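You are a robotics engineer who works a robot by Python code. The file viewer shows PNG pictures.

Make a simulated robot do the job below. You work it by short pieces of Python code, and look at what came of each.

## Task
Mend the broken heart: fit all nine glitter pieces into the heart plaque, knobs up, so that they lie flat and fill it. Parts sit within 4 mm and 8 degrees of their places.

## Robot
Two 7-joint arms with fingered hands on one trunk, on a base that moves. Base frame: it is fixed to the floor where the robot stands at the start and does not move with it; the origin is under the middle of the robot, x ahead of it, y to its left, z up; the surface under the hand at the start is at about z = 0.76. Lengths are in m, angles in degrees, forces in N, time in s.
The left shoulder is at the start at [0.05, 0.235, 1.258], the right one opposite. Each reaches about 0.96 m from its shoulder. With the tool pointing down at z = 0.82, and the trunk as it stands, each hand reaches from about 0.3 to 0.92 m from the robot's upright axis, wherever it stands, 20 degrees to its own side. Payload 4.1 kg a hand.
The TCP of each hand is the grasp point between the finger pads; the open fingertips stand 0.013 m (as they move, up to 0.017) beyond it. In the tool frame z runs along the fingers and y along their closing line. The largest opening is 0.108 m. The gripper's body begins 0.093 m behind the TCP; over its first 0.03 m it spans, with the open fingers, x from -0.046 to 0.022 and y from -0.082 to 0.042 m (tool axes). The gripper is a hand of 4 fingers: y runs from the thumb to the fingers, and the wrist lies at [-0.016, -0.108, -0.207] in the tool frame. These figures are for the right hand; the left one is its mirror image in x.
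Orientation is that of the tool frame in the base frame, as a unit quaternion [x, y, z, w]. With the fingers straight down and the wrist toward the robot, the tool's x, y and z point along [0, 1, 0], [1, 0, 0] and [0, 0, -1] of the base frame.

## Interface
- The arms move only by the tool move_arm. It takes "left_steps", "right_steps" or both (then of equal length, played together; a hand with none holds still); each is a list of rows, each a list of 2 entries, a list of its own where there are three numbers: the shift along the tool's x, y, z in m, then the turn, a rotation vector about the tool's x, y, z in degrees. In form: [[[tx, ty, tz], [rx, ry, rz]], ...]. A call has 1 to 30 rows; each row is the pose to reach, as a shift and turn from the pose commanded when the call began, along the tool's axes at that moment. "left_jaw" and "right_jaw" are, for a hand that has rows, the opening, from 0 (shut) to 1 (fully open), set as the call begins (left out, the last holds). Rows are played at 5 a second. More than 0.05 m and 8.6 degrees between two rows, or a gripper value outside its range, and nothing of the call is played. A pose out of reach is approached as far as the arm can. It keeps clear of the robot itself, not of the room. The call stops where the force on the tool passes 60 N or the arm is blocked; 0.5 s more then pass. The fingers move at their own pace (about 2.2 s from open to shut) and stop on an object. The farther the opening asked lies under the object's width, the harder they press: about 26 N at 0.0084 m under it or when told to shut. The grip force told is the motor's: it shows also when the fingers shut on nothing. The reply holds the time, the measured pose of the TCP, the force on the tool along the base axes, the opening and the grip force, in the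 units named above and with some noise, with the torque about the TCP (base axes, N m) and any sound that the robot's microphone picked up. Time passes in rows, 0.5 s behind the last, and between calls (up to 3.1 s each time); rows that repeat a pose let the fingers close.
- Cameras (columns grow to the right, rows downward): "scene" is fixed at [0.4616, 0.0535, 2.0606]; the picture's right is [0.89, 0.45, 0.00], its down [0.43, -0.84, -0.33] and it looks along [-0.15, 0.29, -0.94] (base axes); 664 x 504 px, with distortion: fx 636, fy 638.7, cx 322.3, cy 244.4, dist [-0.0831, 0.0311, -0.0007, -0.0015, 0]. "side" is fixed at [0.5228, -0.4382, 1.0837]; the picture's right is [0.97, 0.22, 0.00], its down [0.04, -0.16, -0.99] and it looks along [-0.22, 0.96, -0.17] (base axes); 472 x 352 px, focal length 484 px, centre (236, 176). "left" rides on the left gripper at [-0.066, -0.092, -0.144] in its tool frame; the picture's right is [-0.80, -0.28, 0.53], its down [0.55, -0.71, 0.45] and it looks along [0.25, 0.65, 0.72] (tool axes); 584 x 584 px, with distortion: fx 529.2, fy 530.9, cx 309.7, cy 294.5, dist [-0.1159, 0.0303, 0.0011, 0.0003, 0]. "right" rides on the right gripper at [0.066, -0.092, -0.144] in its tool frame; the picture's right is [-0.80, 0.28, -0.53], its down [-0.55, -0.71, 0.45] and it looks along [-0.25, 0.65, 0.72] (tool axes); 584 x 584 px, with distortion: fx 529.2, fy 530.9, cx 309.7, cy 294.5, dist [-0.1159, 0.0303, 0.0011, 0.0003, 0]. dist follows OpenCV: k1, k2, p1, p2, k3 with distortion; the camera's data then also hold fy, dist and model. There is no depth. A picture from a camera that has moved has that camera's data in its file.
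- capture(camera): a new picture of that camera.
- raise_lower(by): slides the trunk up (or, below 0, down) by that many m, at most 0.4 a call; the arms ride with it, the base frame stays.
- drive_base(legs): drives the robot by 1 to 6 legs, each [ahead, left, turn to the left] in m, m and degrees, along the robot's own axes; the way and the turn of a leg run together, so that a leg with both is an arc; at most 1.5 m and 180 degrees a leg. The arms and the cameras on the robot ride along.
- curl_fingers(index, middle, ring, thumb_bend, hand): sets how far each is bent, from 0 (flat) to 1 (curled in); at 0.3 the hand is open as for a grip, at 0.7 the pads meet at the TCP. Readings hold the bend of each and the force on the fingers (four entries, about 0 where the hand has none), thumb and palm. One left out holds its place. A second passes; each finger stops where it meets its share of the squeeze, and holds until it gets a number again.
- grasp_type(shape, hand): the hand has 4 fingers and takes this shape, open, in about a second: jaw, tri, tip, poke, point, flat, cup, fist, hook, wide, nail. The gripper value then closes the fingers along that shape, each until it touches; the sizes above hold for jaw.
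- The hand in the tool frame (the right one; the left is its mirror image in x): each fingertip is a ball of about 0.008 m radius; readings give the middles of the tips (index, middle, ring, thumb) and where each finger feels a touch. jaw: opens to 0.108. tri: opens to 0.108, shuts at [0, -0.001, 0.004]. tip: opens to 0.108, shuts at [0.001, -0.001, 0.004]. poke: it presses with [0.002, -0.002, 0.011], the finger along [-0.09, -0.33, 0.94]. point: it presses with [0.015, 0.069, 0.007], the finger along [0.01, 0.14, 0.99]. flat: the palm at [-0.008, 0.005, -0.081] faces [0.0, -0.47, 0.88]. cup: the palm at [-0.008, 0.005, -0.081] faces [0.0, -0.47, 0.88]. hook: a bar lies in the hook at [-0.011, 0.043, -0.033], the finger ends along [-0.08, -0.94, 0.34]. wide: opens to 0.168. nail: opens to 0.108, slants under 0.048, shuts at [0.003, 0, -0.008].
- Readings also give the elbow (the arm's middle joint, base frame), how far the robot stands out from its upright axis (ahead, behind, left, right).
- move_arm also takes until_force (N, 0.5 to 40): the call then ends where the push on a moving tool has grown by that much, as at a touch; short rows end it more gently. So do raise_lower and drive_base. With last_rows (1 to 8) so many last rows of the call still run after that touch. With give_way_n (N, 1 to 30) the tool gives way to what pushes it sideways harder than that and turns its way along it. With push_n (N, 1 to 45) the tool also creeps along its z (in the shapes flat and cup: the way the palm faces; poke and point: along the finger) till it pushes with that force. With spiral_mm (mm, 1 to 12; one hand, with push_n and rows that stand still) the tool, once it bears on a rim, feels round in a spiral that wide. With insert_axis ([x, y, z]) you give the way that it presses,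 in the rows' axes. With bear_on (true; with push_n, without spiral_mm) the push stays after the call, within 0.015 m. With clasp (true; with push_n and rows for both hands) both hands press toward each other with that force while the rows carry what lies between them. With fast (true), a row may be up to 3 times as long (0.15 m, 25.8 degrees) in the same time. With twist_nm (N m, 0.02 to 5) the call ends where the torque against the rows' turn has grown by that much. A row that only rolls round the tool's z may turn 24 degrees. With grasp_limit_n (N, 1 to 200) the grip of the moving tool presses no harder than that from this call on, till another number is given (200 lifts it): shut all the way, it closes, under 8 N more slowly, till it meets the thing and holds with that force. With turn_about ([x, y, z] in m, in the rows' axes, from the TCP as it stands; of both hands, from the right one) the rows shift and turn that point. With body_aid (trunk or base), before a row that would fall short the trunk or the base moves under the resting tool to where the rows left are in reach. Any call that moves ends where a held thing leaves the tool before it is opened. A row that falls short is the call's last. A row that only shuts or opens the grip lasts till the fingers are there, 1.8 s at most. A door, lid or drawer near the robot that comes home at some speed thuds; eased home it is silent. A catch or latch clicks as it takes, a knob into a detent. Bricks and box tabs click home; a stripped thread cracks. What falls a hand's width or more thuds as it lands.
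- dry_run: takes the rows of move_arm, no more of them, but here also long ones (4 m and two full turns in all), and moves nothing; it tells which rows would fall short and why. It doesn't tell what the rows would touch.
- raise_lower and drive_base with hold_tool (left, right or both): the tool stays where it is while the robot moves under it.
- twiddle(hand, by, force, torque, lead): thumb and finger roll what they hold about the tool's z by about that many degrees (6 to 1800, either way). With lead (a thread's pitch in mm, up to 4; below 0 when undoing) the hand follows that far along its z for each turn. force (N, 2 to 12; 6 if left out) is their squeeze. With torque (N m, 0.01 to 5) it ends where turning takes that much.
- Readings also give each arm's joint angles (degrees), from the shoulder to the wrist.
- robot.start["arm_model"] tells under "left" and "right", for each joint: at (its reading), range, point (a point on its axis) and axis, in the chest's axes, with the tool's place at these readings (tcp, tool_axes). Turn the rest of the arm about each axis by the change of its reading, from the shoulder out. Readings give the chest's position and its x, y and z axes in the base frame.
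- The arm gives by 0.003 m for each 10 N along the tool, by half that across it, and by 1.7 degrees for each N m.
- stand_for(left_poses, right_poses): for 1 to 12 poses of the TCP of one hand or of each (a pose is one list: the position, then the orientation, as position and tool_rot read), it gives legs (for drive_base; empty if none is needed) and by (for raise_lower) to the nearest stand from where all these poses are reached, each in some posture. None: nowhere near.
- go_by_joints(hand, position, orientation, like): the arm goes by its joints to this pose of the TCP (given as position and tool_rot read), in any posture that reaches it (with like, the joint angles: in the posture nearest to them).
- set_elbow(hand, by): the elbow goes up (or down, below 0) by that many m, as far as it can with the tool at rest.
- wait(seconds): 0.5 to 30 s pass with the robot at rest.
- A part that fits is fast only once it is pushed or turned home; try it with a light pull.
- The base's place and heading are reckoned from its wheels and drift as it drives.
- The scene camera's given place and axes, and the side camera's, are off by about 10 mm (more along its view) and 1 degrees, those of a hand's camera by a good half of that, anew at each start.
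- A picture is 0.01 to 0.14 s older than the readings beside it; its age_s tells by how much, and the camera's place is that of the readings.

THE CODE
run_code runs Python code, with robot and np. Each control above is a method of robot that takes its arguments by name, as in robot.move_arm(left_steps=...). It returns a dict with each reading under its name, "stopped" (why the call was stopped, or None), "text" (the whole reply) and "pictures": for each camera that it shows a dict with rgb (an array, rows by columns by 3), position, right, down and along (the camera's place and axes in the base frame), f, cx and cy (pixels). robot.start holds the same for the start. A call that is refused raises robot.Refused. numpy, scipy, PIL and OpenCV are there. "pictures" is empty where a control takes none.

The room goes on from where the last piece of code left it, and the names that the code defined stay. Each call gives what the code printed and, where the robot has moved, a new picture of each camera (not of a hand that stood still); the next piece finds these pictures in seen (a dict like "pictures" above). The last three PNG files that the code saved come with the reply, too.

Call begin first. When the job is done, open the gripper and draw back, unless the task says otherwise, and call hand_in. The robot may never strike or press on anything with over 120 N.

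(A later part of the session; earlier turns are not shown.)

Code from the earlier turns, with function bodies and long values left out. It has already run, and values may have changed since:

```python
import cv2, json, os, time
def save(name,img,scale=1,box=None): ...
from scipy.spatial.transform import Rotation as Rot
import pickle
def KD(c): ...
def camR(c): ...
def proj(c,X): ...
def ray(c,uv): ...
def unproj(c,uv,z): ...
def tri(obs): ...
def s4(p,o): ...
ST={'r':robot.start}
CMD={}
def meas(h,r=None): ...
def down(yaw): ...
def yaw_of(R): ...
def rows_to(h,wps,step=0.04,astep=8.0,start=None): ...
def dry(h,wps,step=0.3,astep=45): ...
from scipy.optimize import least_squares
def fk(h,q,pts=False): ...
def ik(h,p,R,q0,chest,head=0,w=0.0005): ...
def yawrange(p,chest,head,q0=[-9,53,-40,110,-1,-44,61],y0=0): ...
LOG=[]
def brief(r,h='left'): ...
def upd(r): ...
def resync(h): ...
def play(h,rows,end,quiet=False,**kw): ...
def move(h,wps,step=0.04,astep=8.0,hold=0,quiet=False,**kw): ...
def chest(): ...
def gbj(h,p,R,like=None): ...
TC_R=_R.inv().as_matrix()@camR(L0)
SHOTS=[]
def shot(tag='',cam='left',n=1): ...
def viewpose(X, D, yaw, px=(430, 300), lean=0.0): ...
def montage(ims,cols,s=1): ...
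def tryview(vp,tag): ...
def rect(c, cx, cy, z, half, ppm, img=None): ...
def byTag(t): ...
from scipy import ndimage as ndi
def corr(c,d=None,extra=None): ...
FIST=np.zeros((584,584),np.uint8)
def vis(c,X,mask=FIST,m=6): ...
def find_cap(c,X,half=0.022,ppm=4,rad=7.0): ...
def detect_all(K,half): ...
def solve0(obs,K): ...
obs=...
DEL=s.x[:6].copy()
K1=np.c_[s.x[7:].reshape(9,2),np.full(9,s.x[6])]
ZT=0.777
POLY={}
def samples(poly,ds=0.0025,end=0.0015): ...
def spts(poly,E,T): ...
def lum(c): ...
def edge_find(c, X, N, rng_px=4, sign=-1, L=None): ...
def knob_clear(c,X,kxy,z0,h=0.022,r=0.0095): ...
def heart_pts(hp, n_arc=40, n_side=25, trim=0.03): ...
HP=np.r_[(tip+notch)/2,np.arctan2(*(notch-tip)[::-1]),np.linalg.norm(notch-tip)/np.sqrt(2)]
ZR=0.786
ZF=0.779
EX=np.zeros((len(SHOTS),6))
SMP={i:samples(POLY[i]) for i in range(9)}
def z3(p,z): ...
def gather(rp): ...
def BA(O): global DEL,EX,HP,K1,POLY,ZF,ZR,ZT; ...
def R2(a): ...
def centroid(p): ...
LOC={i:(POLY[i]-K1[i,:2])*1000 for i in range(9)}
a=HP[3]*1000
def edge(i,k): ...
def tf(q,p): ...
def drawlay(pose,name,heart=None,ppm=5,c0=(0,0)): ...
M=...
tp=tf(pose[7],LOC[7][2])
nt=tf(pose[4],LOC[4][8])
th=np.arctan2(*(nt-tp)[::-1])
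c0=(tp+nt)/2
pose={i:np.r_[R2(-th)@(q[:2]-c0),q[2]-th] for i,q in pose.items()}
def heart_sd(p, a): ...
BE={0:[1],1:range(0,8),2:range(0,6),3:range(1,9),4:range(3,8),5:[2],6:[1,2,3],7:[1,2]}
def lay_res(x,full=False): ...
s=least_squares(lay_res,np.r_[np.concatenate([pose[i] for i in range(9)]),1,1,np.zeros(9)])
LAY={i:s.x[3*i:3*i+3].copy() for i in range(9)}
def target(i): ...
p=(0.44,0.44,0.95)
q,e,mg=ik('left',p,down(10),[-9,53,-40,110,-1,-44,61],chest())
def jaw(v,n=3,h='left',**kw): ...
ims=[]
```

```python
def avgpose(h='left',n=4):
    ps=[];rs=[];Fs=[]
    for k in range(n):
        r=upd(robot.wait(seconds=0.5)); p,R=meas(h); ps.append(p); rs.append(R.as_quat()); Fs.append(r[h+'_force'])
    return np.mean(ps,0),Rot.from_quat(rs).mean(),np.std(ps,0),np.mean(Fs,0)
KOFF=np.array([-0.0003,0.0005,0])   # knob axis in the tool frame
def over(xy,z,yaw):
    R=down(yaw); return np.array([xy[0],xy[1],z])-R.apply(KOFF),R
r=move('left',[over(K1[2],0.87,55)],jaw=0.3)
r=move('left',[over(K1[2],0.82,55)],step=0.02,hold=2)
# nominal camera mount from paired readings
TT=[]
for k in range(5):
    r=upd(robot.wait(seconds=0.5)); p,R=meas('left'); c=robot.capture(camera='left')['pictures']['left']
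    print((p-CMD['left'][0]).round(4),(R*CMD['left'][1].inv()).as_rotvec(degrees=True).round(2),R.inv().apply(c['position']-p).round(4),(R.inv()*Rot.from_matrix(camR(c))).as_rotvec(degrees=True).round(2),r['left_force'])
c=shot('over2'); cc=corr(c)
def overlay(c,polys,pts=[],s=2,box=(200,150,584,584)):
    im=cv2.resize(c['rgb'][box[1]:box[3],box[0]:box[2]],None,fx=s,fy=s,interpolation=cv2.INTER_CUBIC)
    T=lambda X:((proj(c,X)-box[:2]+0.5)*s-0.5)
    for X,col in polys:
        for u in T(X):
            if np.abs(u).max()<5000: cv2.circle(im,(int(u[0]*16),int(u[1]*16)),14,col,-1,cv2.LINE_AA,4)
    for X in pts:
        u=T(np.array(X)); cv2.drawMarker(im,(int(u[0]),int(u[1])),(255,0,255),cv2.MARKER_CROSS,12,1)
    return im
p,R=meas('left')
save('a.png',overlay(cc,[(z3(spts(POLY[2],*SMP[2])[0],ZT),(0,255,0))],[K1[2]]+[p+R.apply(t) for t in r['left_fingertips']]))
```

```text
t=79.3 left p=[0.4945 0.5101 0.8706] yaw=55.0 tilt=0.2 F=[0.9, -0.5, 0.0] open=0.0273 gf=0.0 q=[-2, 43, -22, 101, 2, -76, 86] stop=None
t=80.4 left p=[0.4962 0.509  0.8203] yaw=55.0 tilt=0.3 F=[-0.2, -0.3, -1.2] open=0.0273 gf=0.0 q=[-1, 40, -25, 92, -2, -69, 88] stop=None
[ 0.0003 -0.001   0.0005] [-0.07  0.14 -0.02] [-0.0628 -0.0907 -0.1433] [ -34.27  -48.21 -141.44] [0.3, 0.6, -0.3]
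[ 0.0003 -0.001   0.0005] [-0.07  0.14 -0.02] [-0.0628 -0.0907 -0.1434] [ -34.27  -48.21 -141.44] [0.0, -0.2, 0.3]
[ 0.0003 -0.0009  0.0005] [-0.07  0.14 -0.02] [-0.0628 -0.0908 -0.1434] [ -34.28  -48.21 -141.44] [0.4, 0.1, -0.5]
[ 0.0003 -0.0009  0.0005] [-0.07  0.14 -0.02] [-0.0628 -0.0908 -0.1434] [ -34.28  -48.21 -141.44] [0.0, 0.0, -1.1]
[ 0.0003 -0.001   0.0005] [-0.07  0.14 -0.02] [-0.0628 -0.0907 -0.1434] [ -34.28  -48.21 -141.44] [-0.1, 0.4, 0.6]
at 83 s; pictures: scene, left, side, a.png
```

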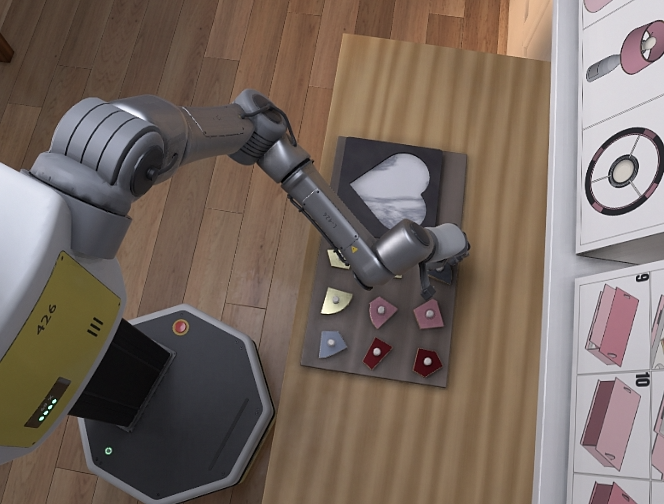

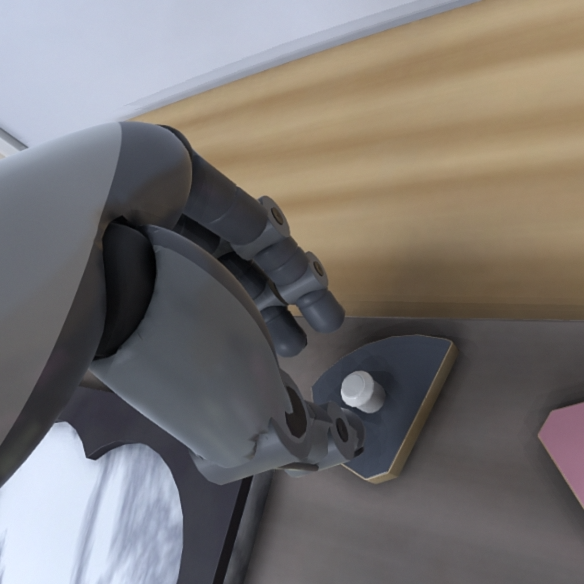

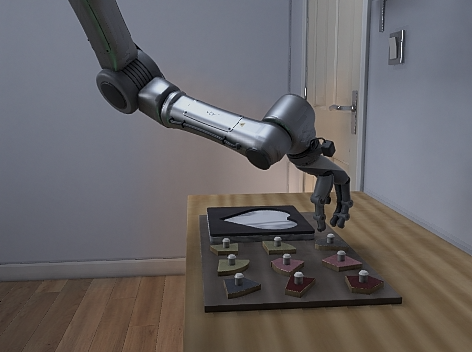

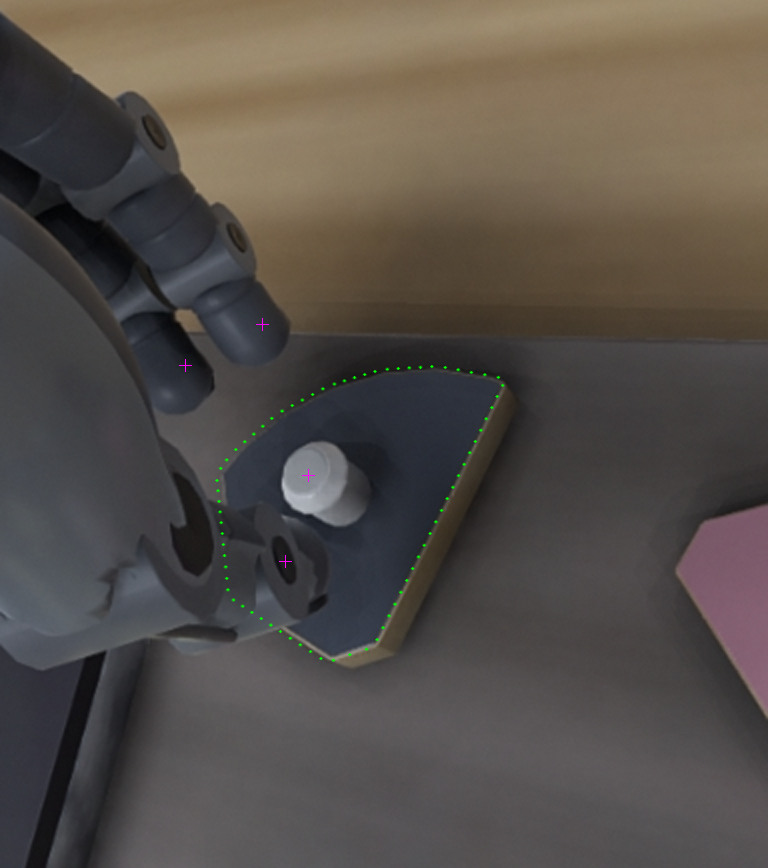

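```python
NOM=np.array([-0.066,-0.092,-0.144])
for c in SHOTS:
    best=None
    for r in LOG:
        p,R=meas('left',r); d=np.linalg.norm(R.inv().apply(c['position']-p)-NOM)+0.1*(R.inv()*Rot.from_matrix(camR(c))*Rot.from_matrix(TC_R).inv()).magnitude()
        if best is None or d<best[0]: best=(d,r)
    r=best[1]; p,R=meas('left',r); c['tool']=(p,R); c['q']=r['left_joint angles']
    d=R.inv().apply(c['position']-p)-NOM
    print(c['tag'],r['t'],(d*1000).round(1),(R.apply(d)*1000).round(1),(R.inv()*Rot.from_matrix(camR(c))*Rot.from_matrix(TC_R).inv()).as_rotvec(degrees=True).round(2))
```

```text
heart0 11.4 [ 0.  -0.5  1. ] [-0.9 -0.4 -0.5] [ 0.07 -0.03 -0.09]
pcs0 13.6 [-1.2 -2.  -0.5] [-1.2 -1.3  1.5] [ 0.09 -0.08  0.05]
close8 16.2 [ 0.8 -0.  -1.1] [0.6 0.9 0.9] [ 0.05  0.04 -0.03]
close5 18.0 [ 2.7 -0.6 -0.2] [-1.4  2.4  0.3] [-0.03  0.01  0.03]
close2 20.2 [ 2.7 -1.3 -0.9] [-2.4  1.7  1.2] [-0.03 -0.08  0.07]
close1 21.5 [ 1.7  0.5 -0.1] [-0.8  1.6 -0.3] [0.15 0.11 0.05]
close4 23.1 [ 1.5 -0.1  0.1] [-0.7  1.4 -0.2] [ 0.08 -0.02  0.02]
close7 25.2 [ 1.6 -0.4  0.1] [-0.4  1.6 -0. ] [0.   0.01 0.14]
close6 26.7 [ 1.9 -0.4  0.5] [-0.3  1.9 -0.4] [ 0.14  0.13 -0.01]
close3 28.1 [ 0.5  0.2 -0.1] [ 0.3  0.4 -0.1] [ 0.08 -0.11  0.02]
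close0 30.2 [ 0.3  0.8 -0. ] [ 0.7  0.2 -0.4] [-0.   -0.07  0.16]
heart1 32.3 [ 1.1 -1.1  0.2] [-0.6  1.4  0.4] [ 0.08 -0.08 -0.02]
heart2 35.2 [ 2.  -1.1  0.8] [-2.4  0.1 -0.6] [0.02 0.05 0.13]
heart3 37.2 [0.7 0.3 1.1] [-0.6 -0.  -1.2] [0.07 0.1  0.1 ]
heart4 39.3 [1.5 1.1 2.5] [-0.2  1.9 -2.5] [ 0.16  0.07 -0.07]
down0 43.1 [ 0.4 -1.   0.1] [-1.   0.4 -0.1] [ 0.14  0.14 -0.07]
down-40 45.1 [-0.4 -0.6 -0.8] [-0.7  0.1  0.8] [0.11 0.01 0.12]
down-80 47.2 [ 0.9  1.3 -2.5] [ 1.2 -1.1  2.5] [ 0.17 -0.08 -0.06]
down-40 49.5 [ 0.4 -0.7  1.3] [-0.3  0.7 -1.3] [ 0.04 -0.09  0.2 ]
down35 56.2 [ 3.3 -0.2 -0.2] [-2.1  2.5  0.2] [ 0.09  0.02 -0.  ]
down70 58.8 [ 2.1  0.4 -0.1] [-1.9  1.1  0.1] [ 0.11 -0.03  0.05]
down100 60.3 [2.9 2.3 0.3] [-3.2  1.7 -0.3] [ 0.04 -0.07 -0.05]
over2 81.9 [3.2 1.2 0.6] [-1.9  2.8 -0.6] [ 0.01 -0.04 -0.05]
at 83 s; pictures: none, as the robot has not moved
```

```python
def cam_from_tool(c,w=1.0):
    p,R=c['tool']; o=dict(c); o['position']=c['position']*(1-w)+w*(p+R.apply(NOM)); return o
keep=SHOTS
for w in(-0.5,0,0.3,0.6,1.0):
    SHOTS=[cam_from_tool(c,w) for c in keep]
    s=solve0(obs,K1); e=np.linalg.norm(s.fun.reshape(-1,2),axis=1); print(w,np.median(e).round(2),np.sqrt((e**2).mean()).round(2),s.x[:3].round(4),np.degrees(s.x[3:6]).round(2),s.x[6].round(4))
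SHOTS=keep
print(ST['r']['text'])
```

```text
-0.5 1.92 2.33 [ 0.0001  0.007  -0.0105] [-0.83 -0.5  -0.2 ] 0.793
0 1.33 1.67 [-0.0018  0.0066 -0.0107] [-0.82 -0.3  -0.15] 0.7932
0.3 1.1 1.39 [-0.0029  0.0065 -0.0105] [-0.82 -0.18 -0.15] 0.7932
0.6 1.0 1.28 [-0.004   0.0063 -0.0103] [-0.83 -0.08 -0.14] 0.7932
1.0 0.99 1.47 [-0.0056  0.0058 -0.0102] [-0.87  0.09 -0.14] 0.7932
t: 83.0
left_position: [0.4962, 0.509, 0.8205]
left_tool_rot: [0.301, 0.954, -0.001, -0.001]
left_force: [-0.1, 0.4, 0.6]
left_mean force: [-0.03, -0.32, 0.3]
left_ft_torque: [0.0, 0.03, 0.0]
left_opening: 0.0273
left_gripper_force: 0.0
left_shape: tri
left_bend: [0.58, 0.58, 0.95, 0.6]
left_finger forces: [0.0, 0.0, 0.0, 0.0, 0.0, 0.0]
left_fingertips: [[-0.0091, 0.0232, 0.0059], [0.0083, 0.0238, 0.0041], [0.0274, -0.0085, -0.0604], [0.0023, -0.0237, 0.0041]]
left_joint angles: [-1.2, 40.5, -24.8, 92.2, -1.5, -69.2, 87.9]
left_elbow: [0.0917, 0.4797, 1.0993]
right_position: [0.4802, -0.1995, 1.2202]
right_tool_rot: [0.707, 0.707, 0.001, 0.0]
right_force: [0.4, 0.5, -0.2]
right_mean force: [0.0, 0.13, -0.15]
right_ft_torque: [0.04, 0.02, 0.01]
right_opening: 0.1076
right_gripper_force: 0.1
right_shape: jaw
right_bend: [0.3, 0.3, 0.3, 0.3]
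right_finger forces: [0.0, 0.0, 0.0, 0.0, 0.0, 0.0]
right_fingertips: [[0.0097, 0.0615, 0.0036], [-0.0102, 0.0616, 0.0039], [-0.0287, 0.0621, -0.0001], [-0.0065, -0.061, 0.0014]]
right_joint angles: [74.5, 74.9, -61.4, 135.6, -117.3, 82.1, -100.2]
right_elbow: [0.3162, -0.5427, 1.4619]
trunk travel left (down, up): [-0.908, 0.032]
robot x, y, heading: [0.001, 0.0005, -0.1]
stands out: [0.562, 0.289, 0.574, 0.611]
chest position: [0.0042, 0.0012, 1.4002]
chest axes: [[1.0, 0.0, -0.0029], [0.0, 1.0, -0.0003], [0.0029, 0.0003, 1.0]]
at 83 s; pictures: none, as the robot has not moved
```

```python
c=byTag('over2')
save('a.png',c['rgb'],6,(280,290,480,500))
```

```text
at 83 s; pictures: a.png
```

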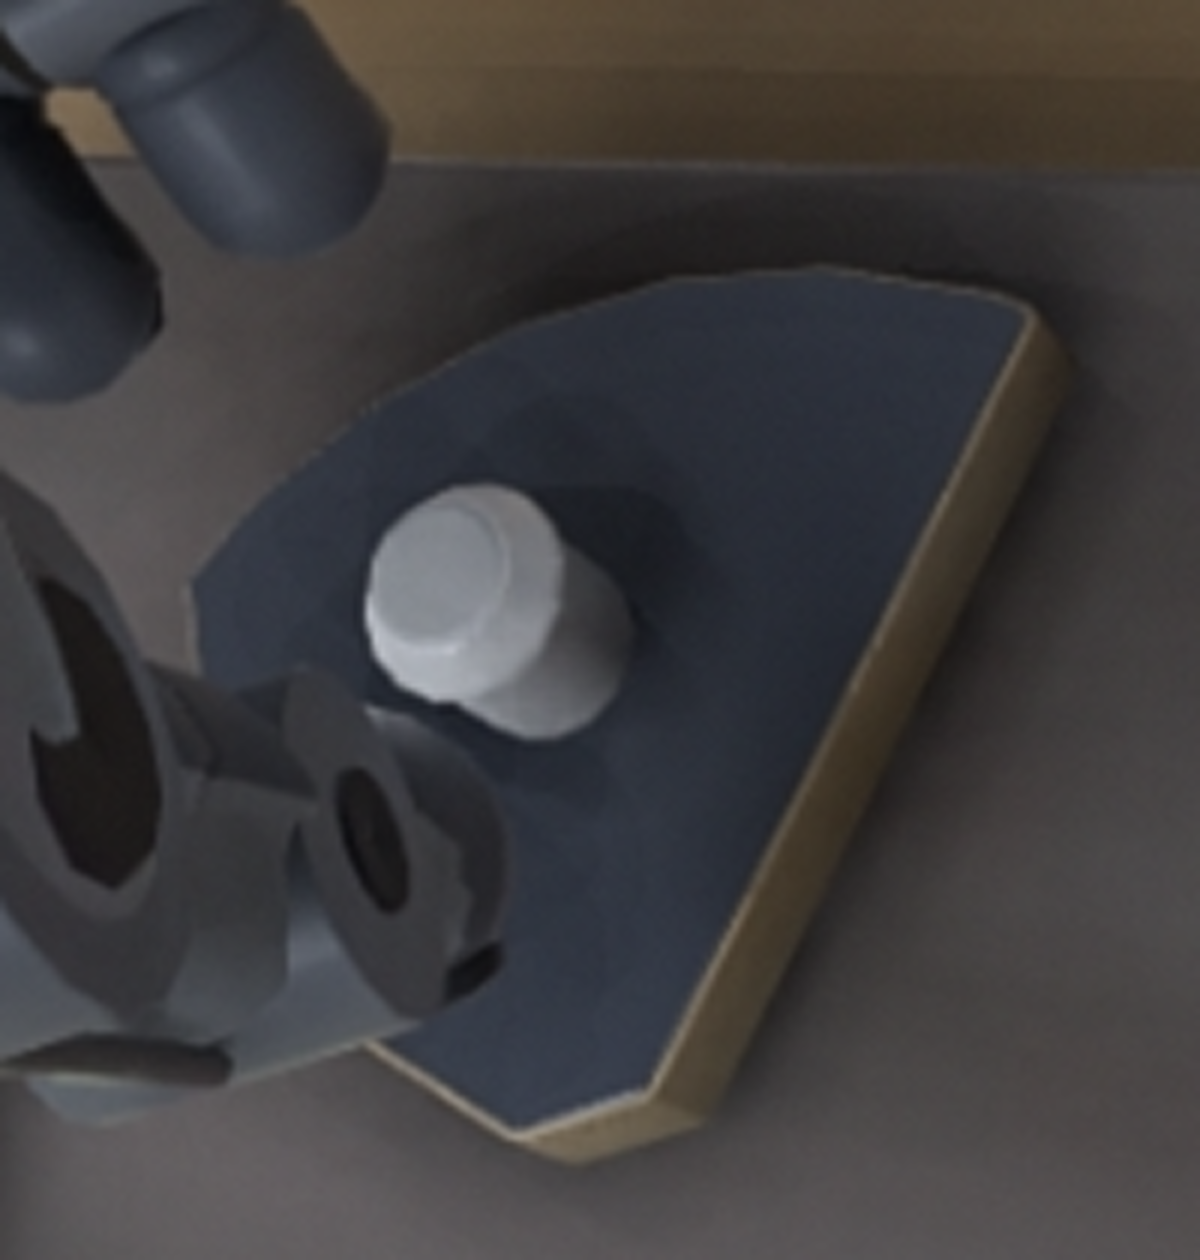

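```python
def edge_col(c,X,N,rng_px=4,inner=2.0):
    uv=proj(c,X); tg=proj(c,X+0.0005*np.cross([0,0,1.],N))-uv; tg/=np.linalg.norm(tg,axis=1,keepdims=True)+1e-12
    n=np.c_[tg[:,1],-tg[:,0]]; sg=np.sign(((proj(c,X+0.0005*N)-uv)*n).sum(1)); n*=sg[:,None]
    ss=np.arange(-rng_px-inner-1,rng_px+1.01,0.25); I=c['rgb'].astype(np.float32)/255
    pr=0
    for o in(-1.5,-0.75,0,0.75,1.5):
        Q=(uv[:,None,:]+ss[None,:,None]*n[:,None,:]+o*tg[:,None,:]).astype(np.float32)
        pr=pr+cv2.remap(I,Q[...,0],Q[...,1],cv2.INTER_CUBIC)/5
    ref=pr[:,:6].mean(1,keepdims=True); d=pr-ref
    d=d.mean(2,keepdims=True)+2.0*(d-d.mean(2,keepdims=True))
    sig=np.linalg.norm(d,axis=2)
    g=ndi.gaussian_filter1d(sig,1.5,axis=1,order=1)*4
    lo=int((inner+1)*4); gm=g[:,lo:-4].max(1,keepdims=True)
    pk=(g[:,lo:-4]>=g[:,lo-1:-5])&(g[:,lo:-4]>=g[:,lo+1:-3])&(g[:,lo:-4]>0.55*gm)
    k=pk.argmax(1)+lo; ar=np.arange(len(k))
    den=g[ar,k-1]-2*g[ar,k]+g[ar,k+1]; off=np.clip(0.5*(g[ar,k-1]-g[ar,k+1])/np.where(np.abs(den)<1e-9,-1e-9,den),-1,1)
    return uv+(ss[k]+off*0.25)[:,None]*n,n,g[ar,k]*pk.any(1)
RAW=SHOTS; MOFF=np.array([0.0014,-0.0001,0.0001])
def blend(c,w=0.5):
    p,R=c['tool']; o=dict(c); o['position']=c['position']*(1-w)+w*(p+R.apply(NOM+MOFF)); return o
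OLD=(DEL.copy(),EX.copy(),ZT,HP.copy(),ZR,ZF,{i:POLY[i].copy() for i in POLY},K1.copy())
SHOTS=[blend(c) for c in RAW]
for j in range(22): EX[j,:3]+=RAW[j]['position']-SHOTS[j]['position']
def gather(rp):
    O=[]
    for j,c0 in enumerate(SHOTS[:22]):
        c=corr(c0,DEL,EX[j])
        for i in range(9):
            p,n=spts(POLY[i],*SMP[i]); X=z3(p,ZT); ok=vis(c,X)&knob_clear(c,X,K1[i,:2],ZT)&(np.linalg.norm(X-c['position'],axis=1)<0.45)
            if ok.sum()<8: continue
            e,nn,st=edge_col(c,X[ok],z3(n[ok],0),rp); g=st>0.04
            O.append((j,i,np.where(ok)[0][g],e[g],nn[g]))
        p,n=heart_pts(HP); far=((p-c['position'][:2])*n).sum(1)>0
        X=np.c_[p,np.where(far,ZF,ZR)]; ok=vis(c,X)&(np.linalg.norm(X-c['position'],axis=1)<0.52)
        if ok.sum()>15:
            e,nn,st=edge_find(c,X[ok],z3(n[ok],0),rp); g=st>0.02
            O.append((j,'H',np.where(ok)[0][g],e[g],nn[g],far[ok][g]))
    return O
for rp in(3,2): BA(gather(rp))
print(np.c_[EX[:,:3]*1000,np.degrees(EX[:,3:])].std(0).round(2))
LOC={i:(POLY[i]-K1[i,:2])*1000 for i in range(9)}
M2=M+[((4,1),(6,4))]
COL=[0,0,1,0,2,2,1,3,3]
def lay_res(x,full=False):
    ps={i:x[3*i:3*i+3] for i in range(9)}; g,gb=x[27:29]; bias=x[29:38]; R=[]; info=[]
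    for A,B in M2:
        a0,a1=[tf(ps[A[0]],p) for p in edge(*A)]; b0,b1=[tf(ps[B[0]],p) for p in edge(*B)]
        if np.linalg.norm(a1-a0)<np.linalg.norm(b1-b0): a0,a1,b0,b1=b0,b1,a0,a1
        d=(a1-a0)/np.linalg.norm(a1-a0); n=np.array([-d[1],d[0]]); gg=np.array([(b0-a0)@n,(b1-a0)@n])
        R+=list((gg-g-bias[A[0]]-bias[B[0]])*min(1,0.2+np.linalg.norm(b1-b0)/30)); info.append((A[0],B[0],gg.round(2)))
    for i,es in BE.items():
        pts=np.array([edge(i,k)[0]*(1-t)+edge(i,k)[1]*t for k in es for t in(0.2,0.8)]); sd=-heart_sd(tf(ps[i],pts),HP[3]*1000)
        R+=list((sd-gb-bias[i])*min(1,2/np.sqrt(len(pts)))); info.append((i,'H',sd.round(1)))
    R+=list(bias*0.1); R+=[3*(bias[i]-np.mean([bias[k] for k in range(9) if COL[k]==COL[i]])) for i in range(9)]
    return info if full else np.array(R)
s=least_squares(lay_res,np.r_[np.concatenate([LAY[i] for i in range(9)]),1,1,np.zeros(9)])
print('gap',s.x[27:29],'bias',s.x[29:].round(2),'rms',s.fun.std())
for l in lay_res(s.x,True): print(l)
LAY={i:s.x[3*i:3*i+3].copy() for i in range(9)}; BIAS=s.x[29:].copy()
for i in range(9): print(i,K1[i,:2].round(4),target(i),centroid(LOC[i])[0].round(2))
```

```text
rms px 0.22795824602497697 DEL [-0.0029  0.0061 -0.0109] [-0.73 -0.22 -0.12] ZT 0.7806 ZK 0.7936 ZR 0.7921 ZF 0.7859 [0.3166 0.62   0.3205 0.112 ] sd [0.0003 0.0002 0.0005 0.0007 0.0006 0.0008 0.0005 0.0002 0.0003 0.0011
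 0.0001 0.0005 0.0005 0.0005]
rms px 0.22954620057964303 DEL [-0.0028  0.0059 -0.0109] [-0.73 -0.22 -0.12] ZT 0.7807 ZK 0.7936 ZR 0.7921 ZF 0.7859 [0.3167 0.6199 0.3207 0.112 ] sd [0.0003 0.0002 0.0005 0.0007 0.0006 0.0008 0.0005 0.0002 0.0003 0.0011
 0.0001 0.0005 0.0005 0.0005]
[0.29 0.28 0.45 0.06 0.06 0.07]
gap [1.77003725 1.41607371] bias [-0.03  0.02  0.29  0.03 -0.42 -0.38  0.29  0.06  0.14] rms 0.10724608315127854
(4, 8, array([1.59, 1.41]))
(4, 3, array([1.34, 1.53]))
(4, 2, array([1.67, 1.61]))
(8, 2, array([2.29, 2.16]))
(2, 5, array([1.57, 1.57]))
(8, 5, array([1.38, 1.8 ]))
(2, 1, array([2.05, 2.13]))
(5, 1, array([1.47, 1.4 ]))
(3, 6, array([2.2 , 2.03]))
(6, 8, array([2.44, 2.11]))
(6, 0, array([2.22, 1.7 ]))
(0, 8, array([1.85, 1.85]))
(5, 7, array([1.62, 1.25]))
(0, 7, array([1.55, 1.9 ]))
(4, 6, array([-0.26,  1.64]))
(0, 'H', array([1.4, 1.3]))
(1, 'H', array([1.5, 1.2, 1.4, 1.4, 1.5, 1.5, 1.6, 1.6, 1.5, 1.5, 1.5, 1.5, 1.4,
       1.3, 1.3, 1.5]))
(2, 'H', array([1.8, 1.6, 1.7, 1.7, 1.7, 1.7, 1.7, 1.7, 1.7, 1.7, 1.7, 1.7]))
(3, 'H', array([1.7, 1.4, 1.4, 1.5, 1.5, 1.5, 1.5, 1.4, 1.4, 1.5, 1.5, 1.5, 1.5,
       1.5, 1.3, 1.5]))
(4, 'H', array([1. , 0.8, 0.9, 0.9, 0.9, 0.8, 0.9, 1.3, 1.3, 1. ]))
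(5, 'H', array([1.1, 1.1]))
(6, 'H', array([1.6, 1.6, 1.6, 2. , 2. , 1.6]))
(7, 'H', array([1.4, 1.4, 1.5, 1.4]))
0 [0.3006 0.4365] (array([0.28700726, 0.63184289]), np.float64(140.30163596926445)) [0.24 0.02]
1 [0.3968 0.4673] (array([0.37995111, 0.56563708]), np.float64(-129.69422880104693)) [ 0.44 -0.04]
2 [0.4971 0.5101] (array([0.39283444, 0.61000278]), np.float64(-19.01719684711992)) [0.09 0.  ]
3 [0.3334 0.3471] (array([0.34809646, 0.70152297]), np.float64(109.7796842208183)) [0.18 0.21]
4 [0.4268 0.3706] (array([0.37353794, 0.66374634]), np.float64(140.5898692685626)) [0.45 0.16]
5 [0.5195 0.4089] (array([0.33205096, 0.5807423 ]), np.float64(-59.856843167459346)) [ 0.22 -0.05]
6 [0.3654 0.2636] (array([0.30770518, 0.67587001]), np.float64(-169.9965097271326)) [ 0.18 -0.04]
7 [0.456  0.2887] (array([0.2786732 , 0.59581433]), np.float64(-99.84045438138689)) [0.11 0.15]
8 [0.5557 0.3178] (array([0.33752071, 0.63031434]), np.float64(75.26178457139812)) [0.2  0.12]
at 83 s; pictures: none, as the robot has not moved
```

```python
for i in range(9):
    c0=centroid(LOC[i])[0]; K1[i,:2]+=c0/1000; LAY[i][:2]+=R2(LAY[i][2])@c0; LOC[i]=LOC[i]-c0
LAY[2][2]-=np.radians(0.5)
PP={i:np.array([K1[i,0],K1[i,1],ZT,0.]) for i in range(9)}   # x,y,z top, angle (rad) from the start
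MT=NOM+np.array([0.0008,0,0]); 
TC_R=Rot.from_matrix(np.array([(c['tool'][1].inv()*Rot.from_matrix(camR(c))).as_matrix() for c in RAW])).mean().as_matrix()
def look(tag=''):
    c=shot(tag); c['tool']=meas('left'); c['cmd']=CMD['left']; c['tips']=np.array(ST['r']['left_fingertips'])
    b=blend(c); Rt=Rot.from_matrix(camR(b)@TC_R.T); cc=corr(b); cc['T']=(b['position']-Rt.apply(MT),Rt); return cc
SMPF={i:samples(LOC[i]/1000,0.0015,0.001) for i in range(9)}
def piece_pts(i,q):
    p,n=spts(LOC[i]/1000,*SMPF[i]); Rm=Rot.from_rotvec([0,0,q[3]])
    if len(q)>4: Rm=Rot.from_rotvec([q[4],q[5],0])*Rm
    return Rm.apply(z3(p,0))+q[:3],Rm.apply(z3(n,0))
def mk(polys):
    m=np.zeros((584,584),np.uint8)
    for p in polys: cv2.fillPoly(m,[np.array(p)],1)
    return m
OPEN=mk([[(0,145),(110,112),(175,115),(205,150),(280,190),(330,255),(352,315),(335,340),(310,345),(305,385),(345,400),(372,425),(370,460),(325,478),(215,492),(185,460),(85,385),(0,500)]])
def fit_piece(c,i,q0,mask,rps=(7,4,2.5),sig=(0.005,0.005,0.00005,0.1,1e-4,1e-4),others=(),verbose=True):
    q0=np.r_[q0,np.zeros(6-len(q0))]; q=q0.copy(); sig=np.array(sig)
    for rp in rps:
        X,N=piece_pts(i,q); ok=vis(c,X,mask)&knob_clear(c,X,q[:2],q[2],h=0.018,r=0.0085)
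        for o in others: ok&=knob_clear(c,X,o[:2],o[2],h=0.018,r=0.0085)
        e,n,st=edge_col(c,X[ok],N[ok],rp); g=st>0.025; idx=np.where(ok)[0][g]; e=e[g]; n=n[g]
        def f(x):
            r=((proj(c,piece_pts(i,x)[0][idx])-e)*n).sum(1)/0.5
            return np.r_[np.sign(r)*np.sqrt(np.log1p(r*r)),(x-q0)/sig]
        s=least_squares(f,q,x_scale=np.minimum(sig,[0.001,0.001,0.001,0.02,0.02,0.02])); q=s.x
    r=((proj(c,piece_pts(i,q)[0][idx])-e)*n).sum(1); sd=np.sqrt(np.diag(np.linalg.inv(s.jac.T@s.jac)))
    if verbose: print(f' fit {i}: xyz {q[:3].round(4)} ang {np.degrees(q[3]):.2f} tilt {np.degrees(q[4:]).round(1)} n={len(r)}/{len(X)} inl={np.mean(np.abs(r)<0.8):.2f} med={np.median(np.abs(r)):.2f} sd {(sd[:3]*1000).round(2)} {np.degrees(sd[3:]).round(2)}')
    return q
def in_tool(c,X): return c['T'][1].inv().apply(np.array(X)-c['T'][0])
c=look('over2b'); q=fit_piece(c,2,PP[2],OPEN); print(PP[2],in_tool(c,q[:3]))
q6=fit_piece(c,2,q,OPEN,sig=(0.005,0.005,0.005,0.1,1e-4,1e-4)); print(in_tool(c,q6[:3]))
save('a.png',overlay(c,[(piece_pts(2,q)[0],(0,255,0))],[c['T'][0]+c['T'][1].apply(t) for t in c['tips']],s=4,box=(250,270,500,520)))
```

```text
fit 2: xyz [0.4978 0.5086 0.7807] ang -0.14 tilt [ 0. -0.] n=89/118 inl=0.90 med=0.18 sd [0.05 0.04 0.05] [0.11 0.01 0.01]
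[0.49715589 0.51013136 0.78071776 0.        ] [-3.08611189e-03 -3.09809695e-06  3.94579955e-02]
 fit 2: xyz [0.4978 0.5085 0.781 ] ang -0.13 tilt [ 0. -0.] n=89/118 inl=0.89 med=0.16 sd [0.06 0.14 0.25] [0.11 0.01 0.01]
[-0.0031417  -0.00014554  0.03918555]
at 83 s; pictures: a.png
```

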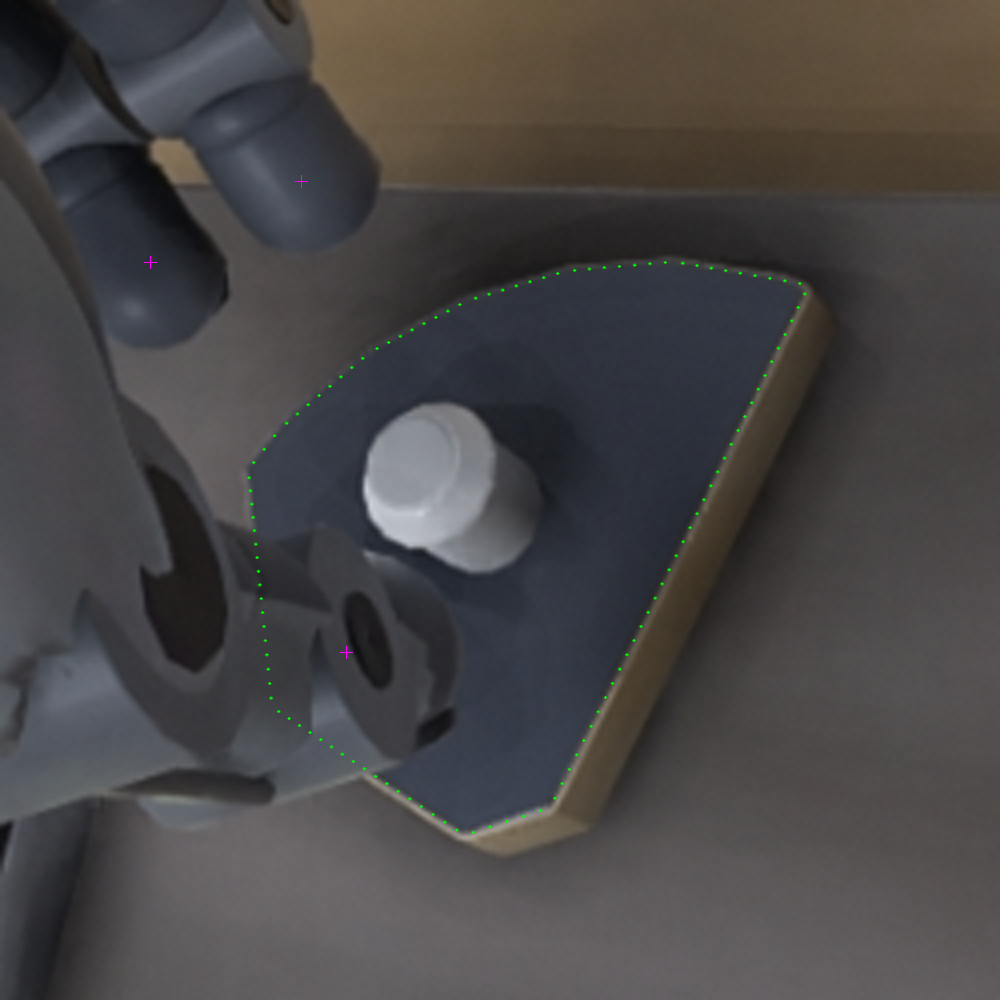

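```python
def rel(dw=(0,0,0),dyaw=0,h='left'):
    p,R=CMD[h]; return p+np.array(dw),Rot.from_euler('z',dyaw,degrees=True)*R
k=in_tool(c,q[:3]); d=c['T'][1].apply([k[0]-KOFF[0],k[1]-KOFF[1],0]); d[2]=0
move('left',[rel(d),rel(d+[0,0,-0.021])],step=0.008,hold=1)
c=look(); q=fit_piece(c,2,q,OPEN); print(in_tool(c,q[:3]),ST['r']['left_fingertips'])
r=move('left',[rel([0,0,-0.011])],step=0.0007,until_force=2.5); print(r['text'][:900])
c=look(); q=fit_piece(c,2,q,OPEN,sig=(0.005,0.005,0.002,0.1,1e-4,1e-4)); print(in_tool(c,q[:3]))
```

```text
t=84.1 left p=[0.4973 0.5082 0.7989] yaw=55.0 tilt=0.3 F=[0.1, -0.5, 0.1] open=0.0273 gf=0.0 q=[0, 39, -26, 88, -3, -66, 89] stop=None
 fit 2: xyz [0.498  0.5092 0.7807] ang 0.15 tilt [ 0. -0.] n=47/118 inl=0.81 med=0.15 sd [0.09 0.07 0.05] [0.21 0.01 0.01]
[0.0004306 0.00093   0.0181777] [[-0.0091, 0.0232, 0.0059], [0.0083, 0.0238, 0.0041], [0.0274, -0.0085, -0.0604], [0.0023, -0.0237, 0.0041]]
t=86.7 left p=[0.4982 0.5069 0.7934] yaw=55.0 tilt=0.1 F=[0.4, 0.7, 0.6] open=0.0293 gf=0.0 q=[0, 38, -26, 87, -4, -66, 89] stop=stopped in row 10 (left hand): the force on the tool changed by as much as was asked; the commanded pose now lies on the row's line, as far along as the tool got
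t: 86.7
left_position: [0.4982, 0.5069, 0.7934]
left_tool_rot: [0.301, 0.954, 0.0, -0.001]
left_force: [0.4, 0.7, 0.6]
left_ft_torque: [0.0, 0.01, -0.01]
left_opening: 0.0293
left_gripper_force: 0.0
left_shape: tri
left_bend: [0.58, 0.58, 0.95, 0.6]
left_finger forces: [0.4, 0.0, 0.1, 0.1, 0.0, 0.1]
left_fingertips: [[-0.0097, 0.0245, 0.0048], [0.0083, 0.0238, 0.0041], [0.0274, -0.0085, -0.0604], [0.0023, -0.0237, 0.0041]]
left_touch: [[-0.0099, 0.0243, 0.0134], -, -, -]
left_joint angles: [-0.4, 38.3, -25.7, 87.0, -3.6, -65.7, 88.7]
left_elbow: [0.0973, 0.4649, 1.092]
right_position: [0.4802, -0.1995, 1.2201]
right_tool_rot: [0.707, 0.707, 0.001, 0.0]
right_force: [0.3, 0.4, -0.7]
right_ft_torque: [0.0, -0.01, -0.01]
right_opening: 0.1076
right_gripper_force: 0.0
right_shape: jaw
right_bend: [0.3, 0.3, 0.3, 0.3]
right_finger forces: [0.0, 0.1, 0.0, 0.0, 0.0, 0.0]
right_fingertips: [[0.0
 fit 2: xyz [0.4974 0.5084 0.7811] ang -0.01 tilt [ 0. -0.] n=43/118 inl=0.91 med=0.16 sd [0.5  1.13 1.83] [0.23 0.01 0.01]
[0.00035492 0.00092392 0.01297615]
at 87 s; pictures: scene, left, side
```

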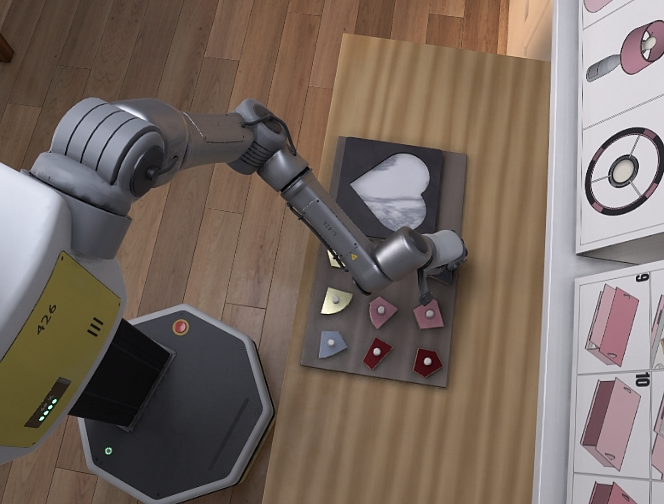

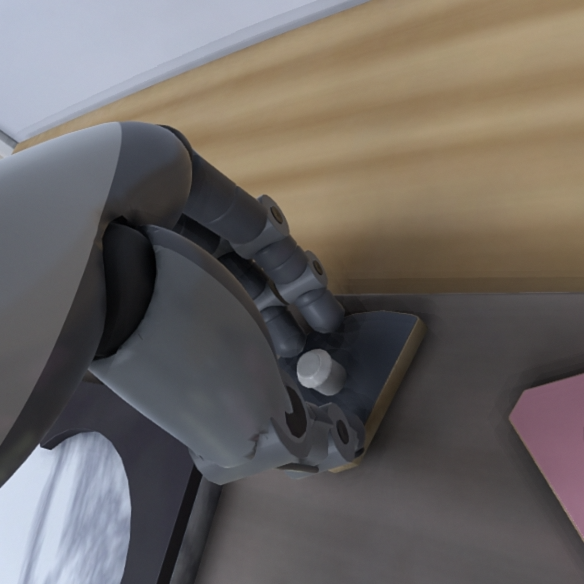

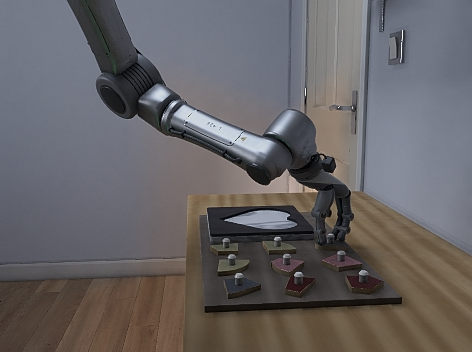

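```python
def hinfo():
    r=ST['r']; print('  tips',(np.array(r['left_fingertips'])[[0,1,3]]*1000).round(1).tolist(),'ff',r['left_finger forces'],'touch',r.get('left_touch'),'open',r['left_opening'],'gf',r['left_gripper_force'],'F',r.get('left_mean force',r['left_force']))
move('left',[rel([0,0,0.001])],hold=1)
r=jaw(0.0,10,grasp_limit_n=8); brief(r); hinfo()
c=look('grip2'); save('a.png',c['rgb'],4,(230,250,480,500))
```

```text
t=87.1 left p=[0.4969 0.5077 0.7958] yaw=55.0 tilt=0.2 F=[0.0, -0.7, 0.7] open=0.0293 gf=0.0 q=[0, 38, -26, 87, -4, -66, 89] stop=None
t=90.6 left p=[0.4968 0.5077 0.7957] yaw=55.0 tilt=0.2 F=[-0.9, -0.7, -0.7] open=0.0023 gf=8.2 q=[0, 38, -26, 87, -4, -66, 89] stop=None
  tips [[-10.0, 7.1, 4.1], [9.4, 11.1, 5.4], [-0.8, -9.5, 3.3]] ff [4.1, 6.4, 0.0, 0.0, 9.2, 0.1] touch [[-0.0061, 0.007, 0.0023], [0.0057, 0.007, 0.0052], None, [-0.0009, -0.0066, 0.0025]] open 0.0023 gf 8.2 F [-0.04, 0.01, -0.02]
at 91 s; pictures: scene, left, side, a.png
```

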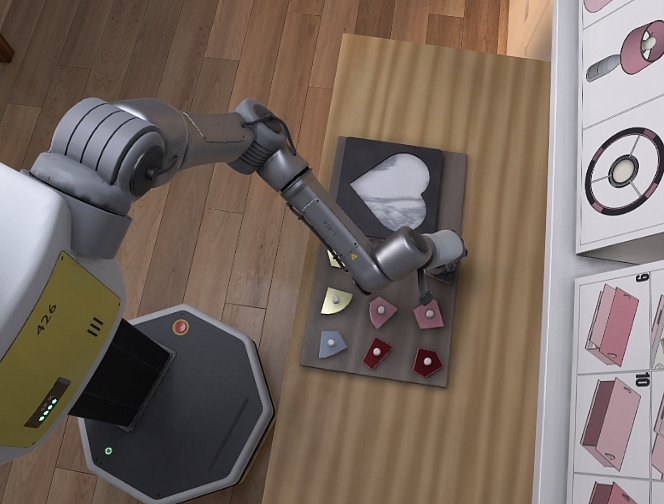

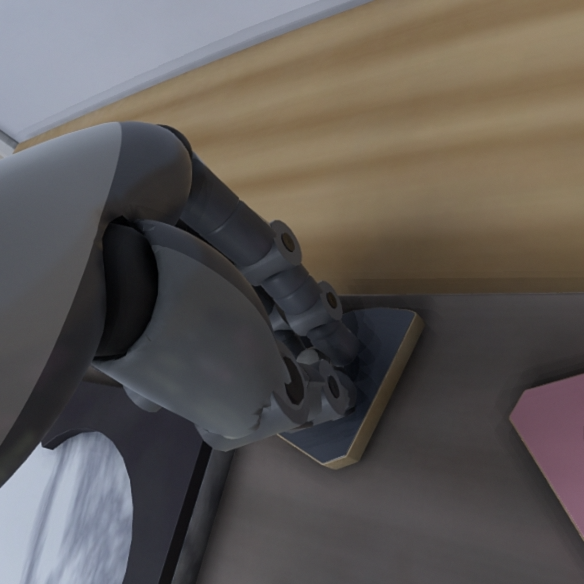

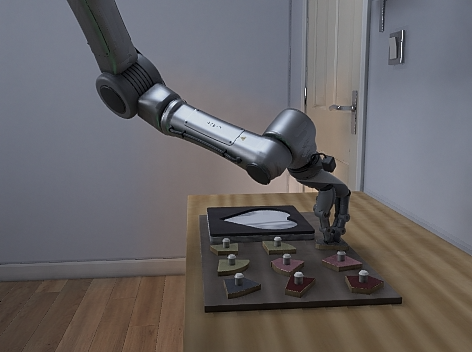

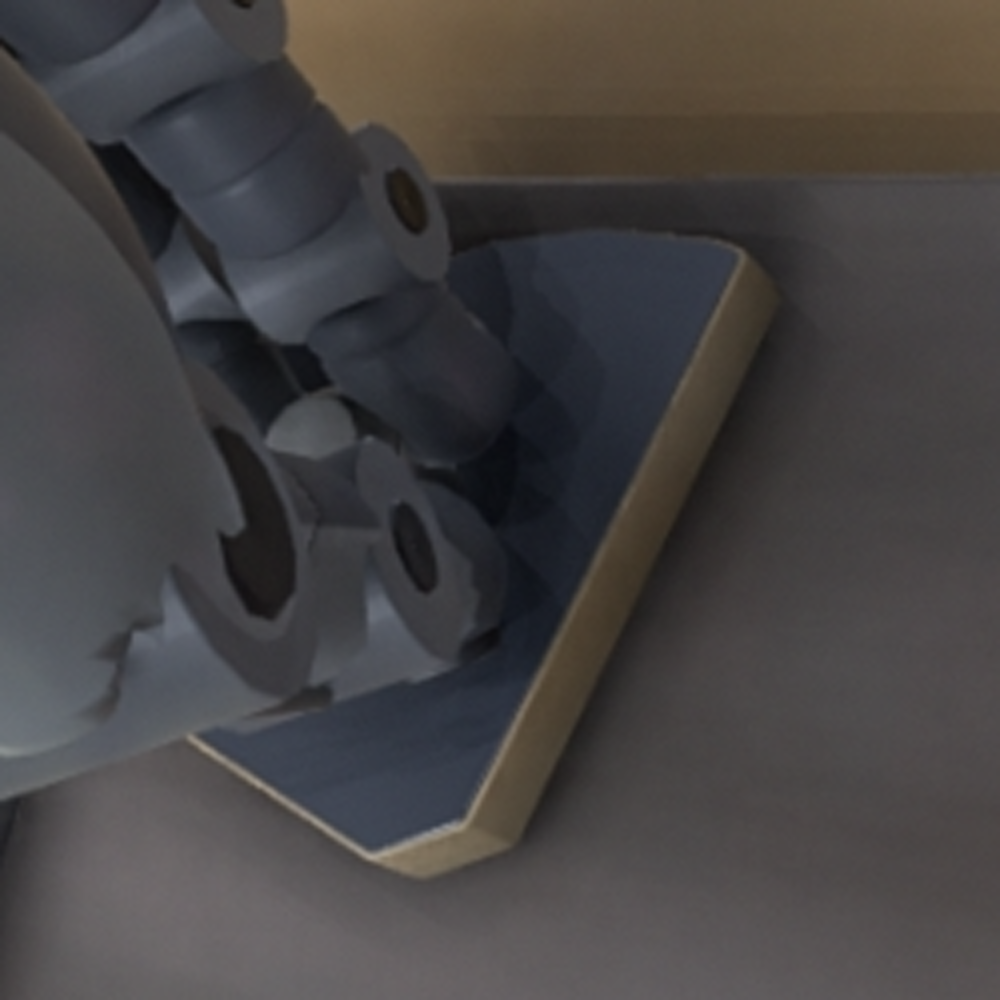

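```python
CG=c
SHUT=mk([[(0,145),(110,112),(175,115),(205,150),(290,205),(325,265),(347,290),(348,318),(364,340),(362,365),(362,395),(357,418),(325,428),(283,440),(225,460),(195,438),(130,415),(85,385),(0,500)]])
CH=np.array([0.35,0.35,0.62,0.35,0.1,0.1,0.62,0.5,0.5])/1000   # wall's offset from the detected top border
TH=0.0075
def qrot(q):
    Rm=Rot.from_rotvec([0,0,q[3]])
    return Rot.from_rotvec([q[4],q[5],0])*Rm if len(q)>4 else Rm
def bottom_pts(i,q,th=None):
    p,n=spts(LOC[i]/1000,*SMPF[i]); Rm=qrot(q)
    return Rm.apply(z3(p+n*CH[i],-(th or TH)))+q[:3],Rm.apply(z3(n,0))
def wall_ok(c,i,q,mask,minw=7):
    X,N=piece_pts(i,q); B,_=bottom_pts(i,q)
    face=((c['position']-B)*N).sum(1)>0
    tg=proj(c,B+0.0005*np.cross([0,0,1.],N))-proj(c,B); tg/=np.linalg.norm(tg,axis=1,keepdims=True)+1e-12
    d=proj(c,B)-proj(c,X); w=np.abs(d[:,0]*tg[:,1]-d[:,1]*tg[:,0])
    return face&(w>minw)&vis(c,B,mask)
c=look.__globals__['SHOTS']  # placeholder
def prep(c0):
    b=blend(c0); Rt=Rot.from_matrix(camR(b)@TC_R.T); cc=corr(b); cc['T']=(b['position']-Rt.apply(MT),Rt); return cc
for tag,j,mask in [('over2b',None,OPEN),(None,18,FIST),(None,15,FIST),(None,19,FIST),(None,21,FIST)]:
    c=prep(byTag(tag)) if tag else corr(SHOTS[j],DEL,EX[j])
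    for i in range(9):
        if vis(c,piece_pts(i,PP[i])[0],mask).mean()<0.7: continue
        qq=fit_piece(c,i,PP[i],mask,verbose=False); ok=wall_ok(c,i,qq,mask,6)
        if ok.sum()<8: continue
        B,N=bottom_pts(i,qq); e,n,st=edge_col(c,B[ok],N[ok],2.5,1.0); g=st>0.025
        r0=((proj(c,B[ok])-e)*n).sum(1); r1=((proj(c,bottom_pts(i,qq,TH+0.001)[0][ok])-e)*n).sum(1)
        if g.sum()>4: print(tag or j,i,g.sum(),np.median((TH*1000-r0/(r1-r0))[g]).round(2))
```

```text
over2b 2 41 8.66
18 2 22 9.12
18 4 17 9.99
18 7 45 9.4
18 8 42 9.33
15 8 30 9.4
19 5 27 8.59
21 1 35 8.69
21 2 31 9.65
21 3 27 5.59
at 91 s; pictures: none, as the robot has not moved
```

```python
TH=0.0087
def fit6(views,i,q0,rps=(7,4,2.5),sig=(0.002,0.002,0.002,0.1,0.1,0.1),qprior=None,verbose=True,bottom=True):
    # views: list of (camera, mask)
    q=np.r_[q0,np.zeros(6-len(q0))]; q0=q.copy() if qprior is None else np.array(qprior); sig=np.array(sig)
    for rp in rps:
        D=[]
        for c,mask in views:
            X,N=piece_pts(i,q); ok=vis(c,X,mask)&knob_clear(c,X,q[:2],q[2],h=0.018,r=0.0085)
            e,n,st=edge_col(c,X[ok],N[ok],rp); g=st>0.025; D.append((c,0,np.where(ok)[0][g],e[g],n[g],0.5))
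            ok=wall_ok(c,i,q,mask,8)
            if bottom and ok.sum()>3 and rp<=4:
                B,N=bottom_pts(i,q); e,n,st=edge_col(c,B[ok],N[ok],rp,1.0); g=st>0.025; D.append((c,1,np.where(ok)[0][g],e[g],n[g],1.0))
        def res(x):
            Z=(piece_pts(i,x)[0],bottom_pts(i,x)[0])
            return [((proj(c,Z[k][idx])-e)*n).sum(1)/sg for c,k,idx,e,n,sg in D]
        def f(x):
            r=np.concatenate(res(x)); return np.r_[np.sign(r)*np.sqrt(np.log1p(r*r)),(x-q0)/sig]
        s=least_squares(f,q,x_scale=np.minimum(sig,[0.001,0.001,0.001,0.02,0.02,0.02])); q=s.x
    sd=np.sqrt(np.diag(np.linalg.inv(s.jac.T@s.jac)))
    if verbose: print(f' fit6 {i}: xyz {q[:3].round(4)} ang {np.degrees(q[3]):.2f} tilt {np.degrees(q[4:]).round(1)}',[(len(r),round(float(np.median(np.abs(r))*d[5]),2)) for r,d in zip(res(q),D) if len(r)],f'sd {(sd[:3]*1000).round(2)} {np.degrees(sd[3:]).round(2)}')
    return q
def show(c,i,q,mask,name='a.png',extra=[],s=4,box=(230,250,480,500)):
    ok=wall_ok(c,i,q,mask,3)
    im=overlay(c,[(piece_pts(i,q)[0],(0,255,0)),(bottom_pts(i,q)[0][ok],(255,255,0))]+extra,[],s=s,box=box)
    if name: save(name,im)
    return im
q2=fit6([(CG,SHUT)],2,q,rps=(10,7,4,4,2.5)); print(in_tool(CG,q2[:3]),in_tool(CG,q2[:3]+qrot(q2).apply([0,0,0.011])))
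show(CG,2,q2,SHUT)
```

```text
fit6 2: xyz [0.4977 0.5092 0.7847] ang 1.16 tilt [0.3 0.6] [(71, 0.06), (41, 0.06)] sd [0.04 0.18 0.28] [0.35 0.41 0.57]
[-0.00038739  0.00157462  0.0108708 ] [-0.00050432  0.00158856 -0.00012857]
at 91 s; pictures: a.png
```

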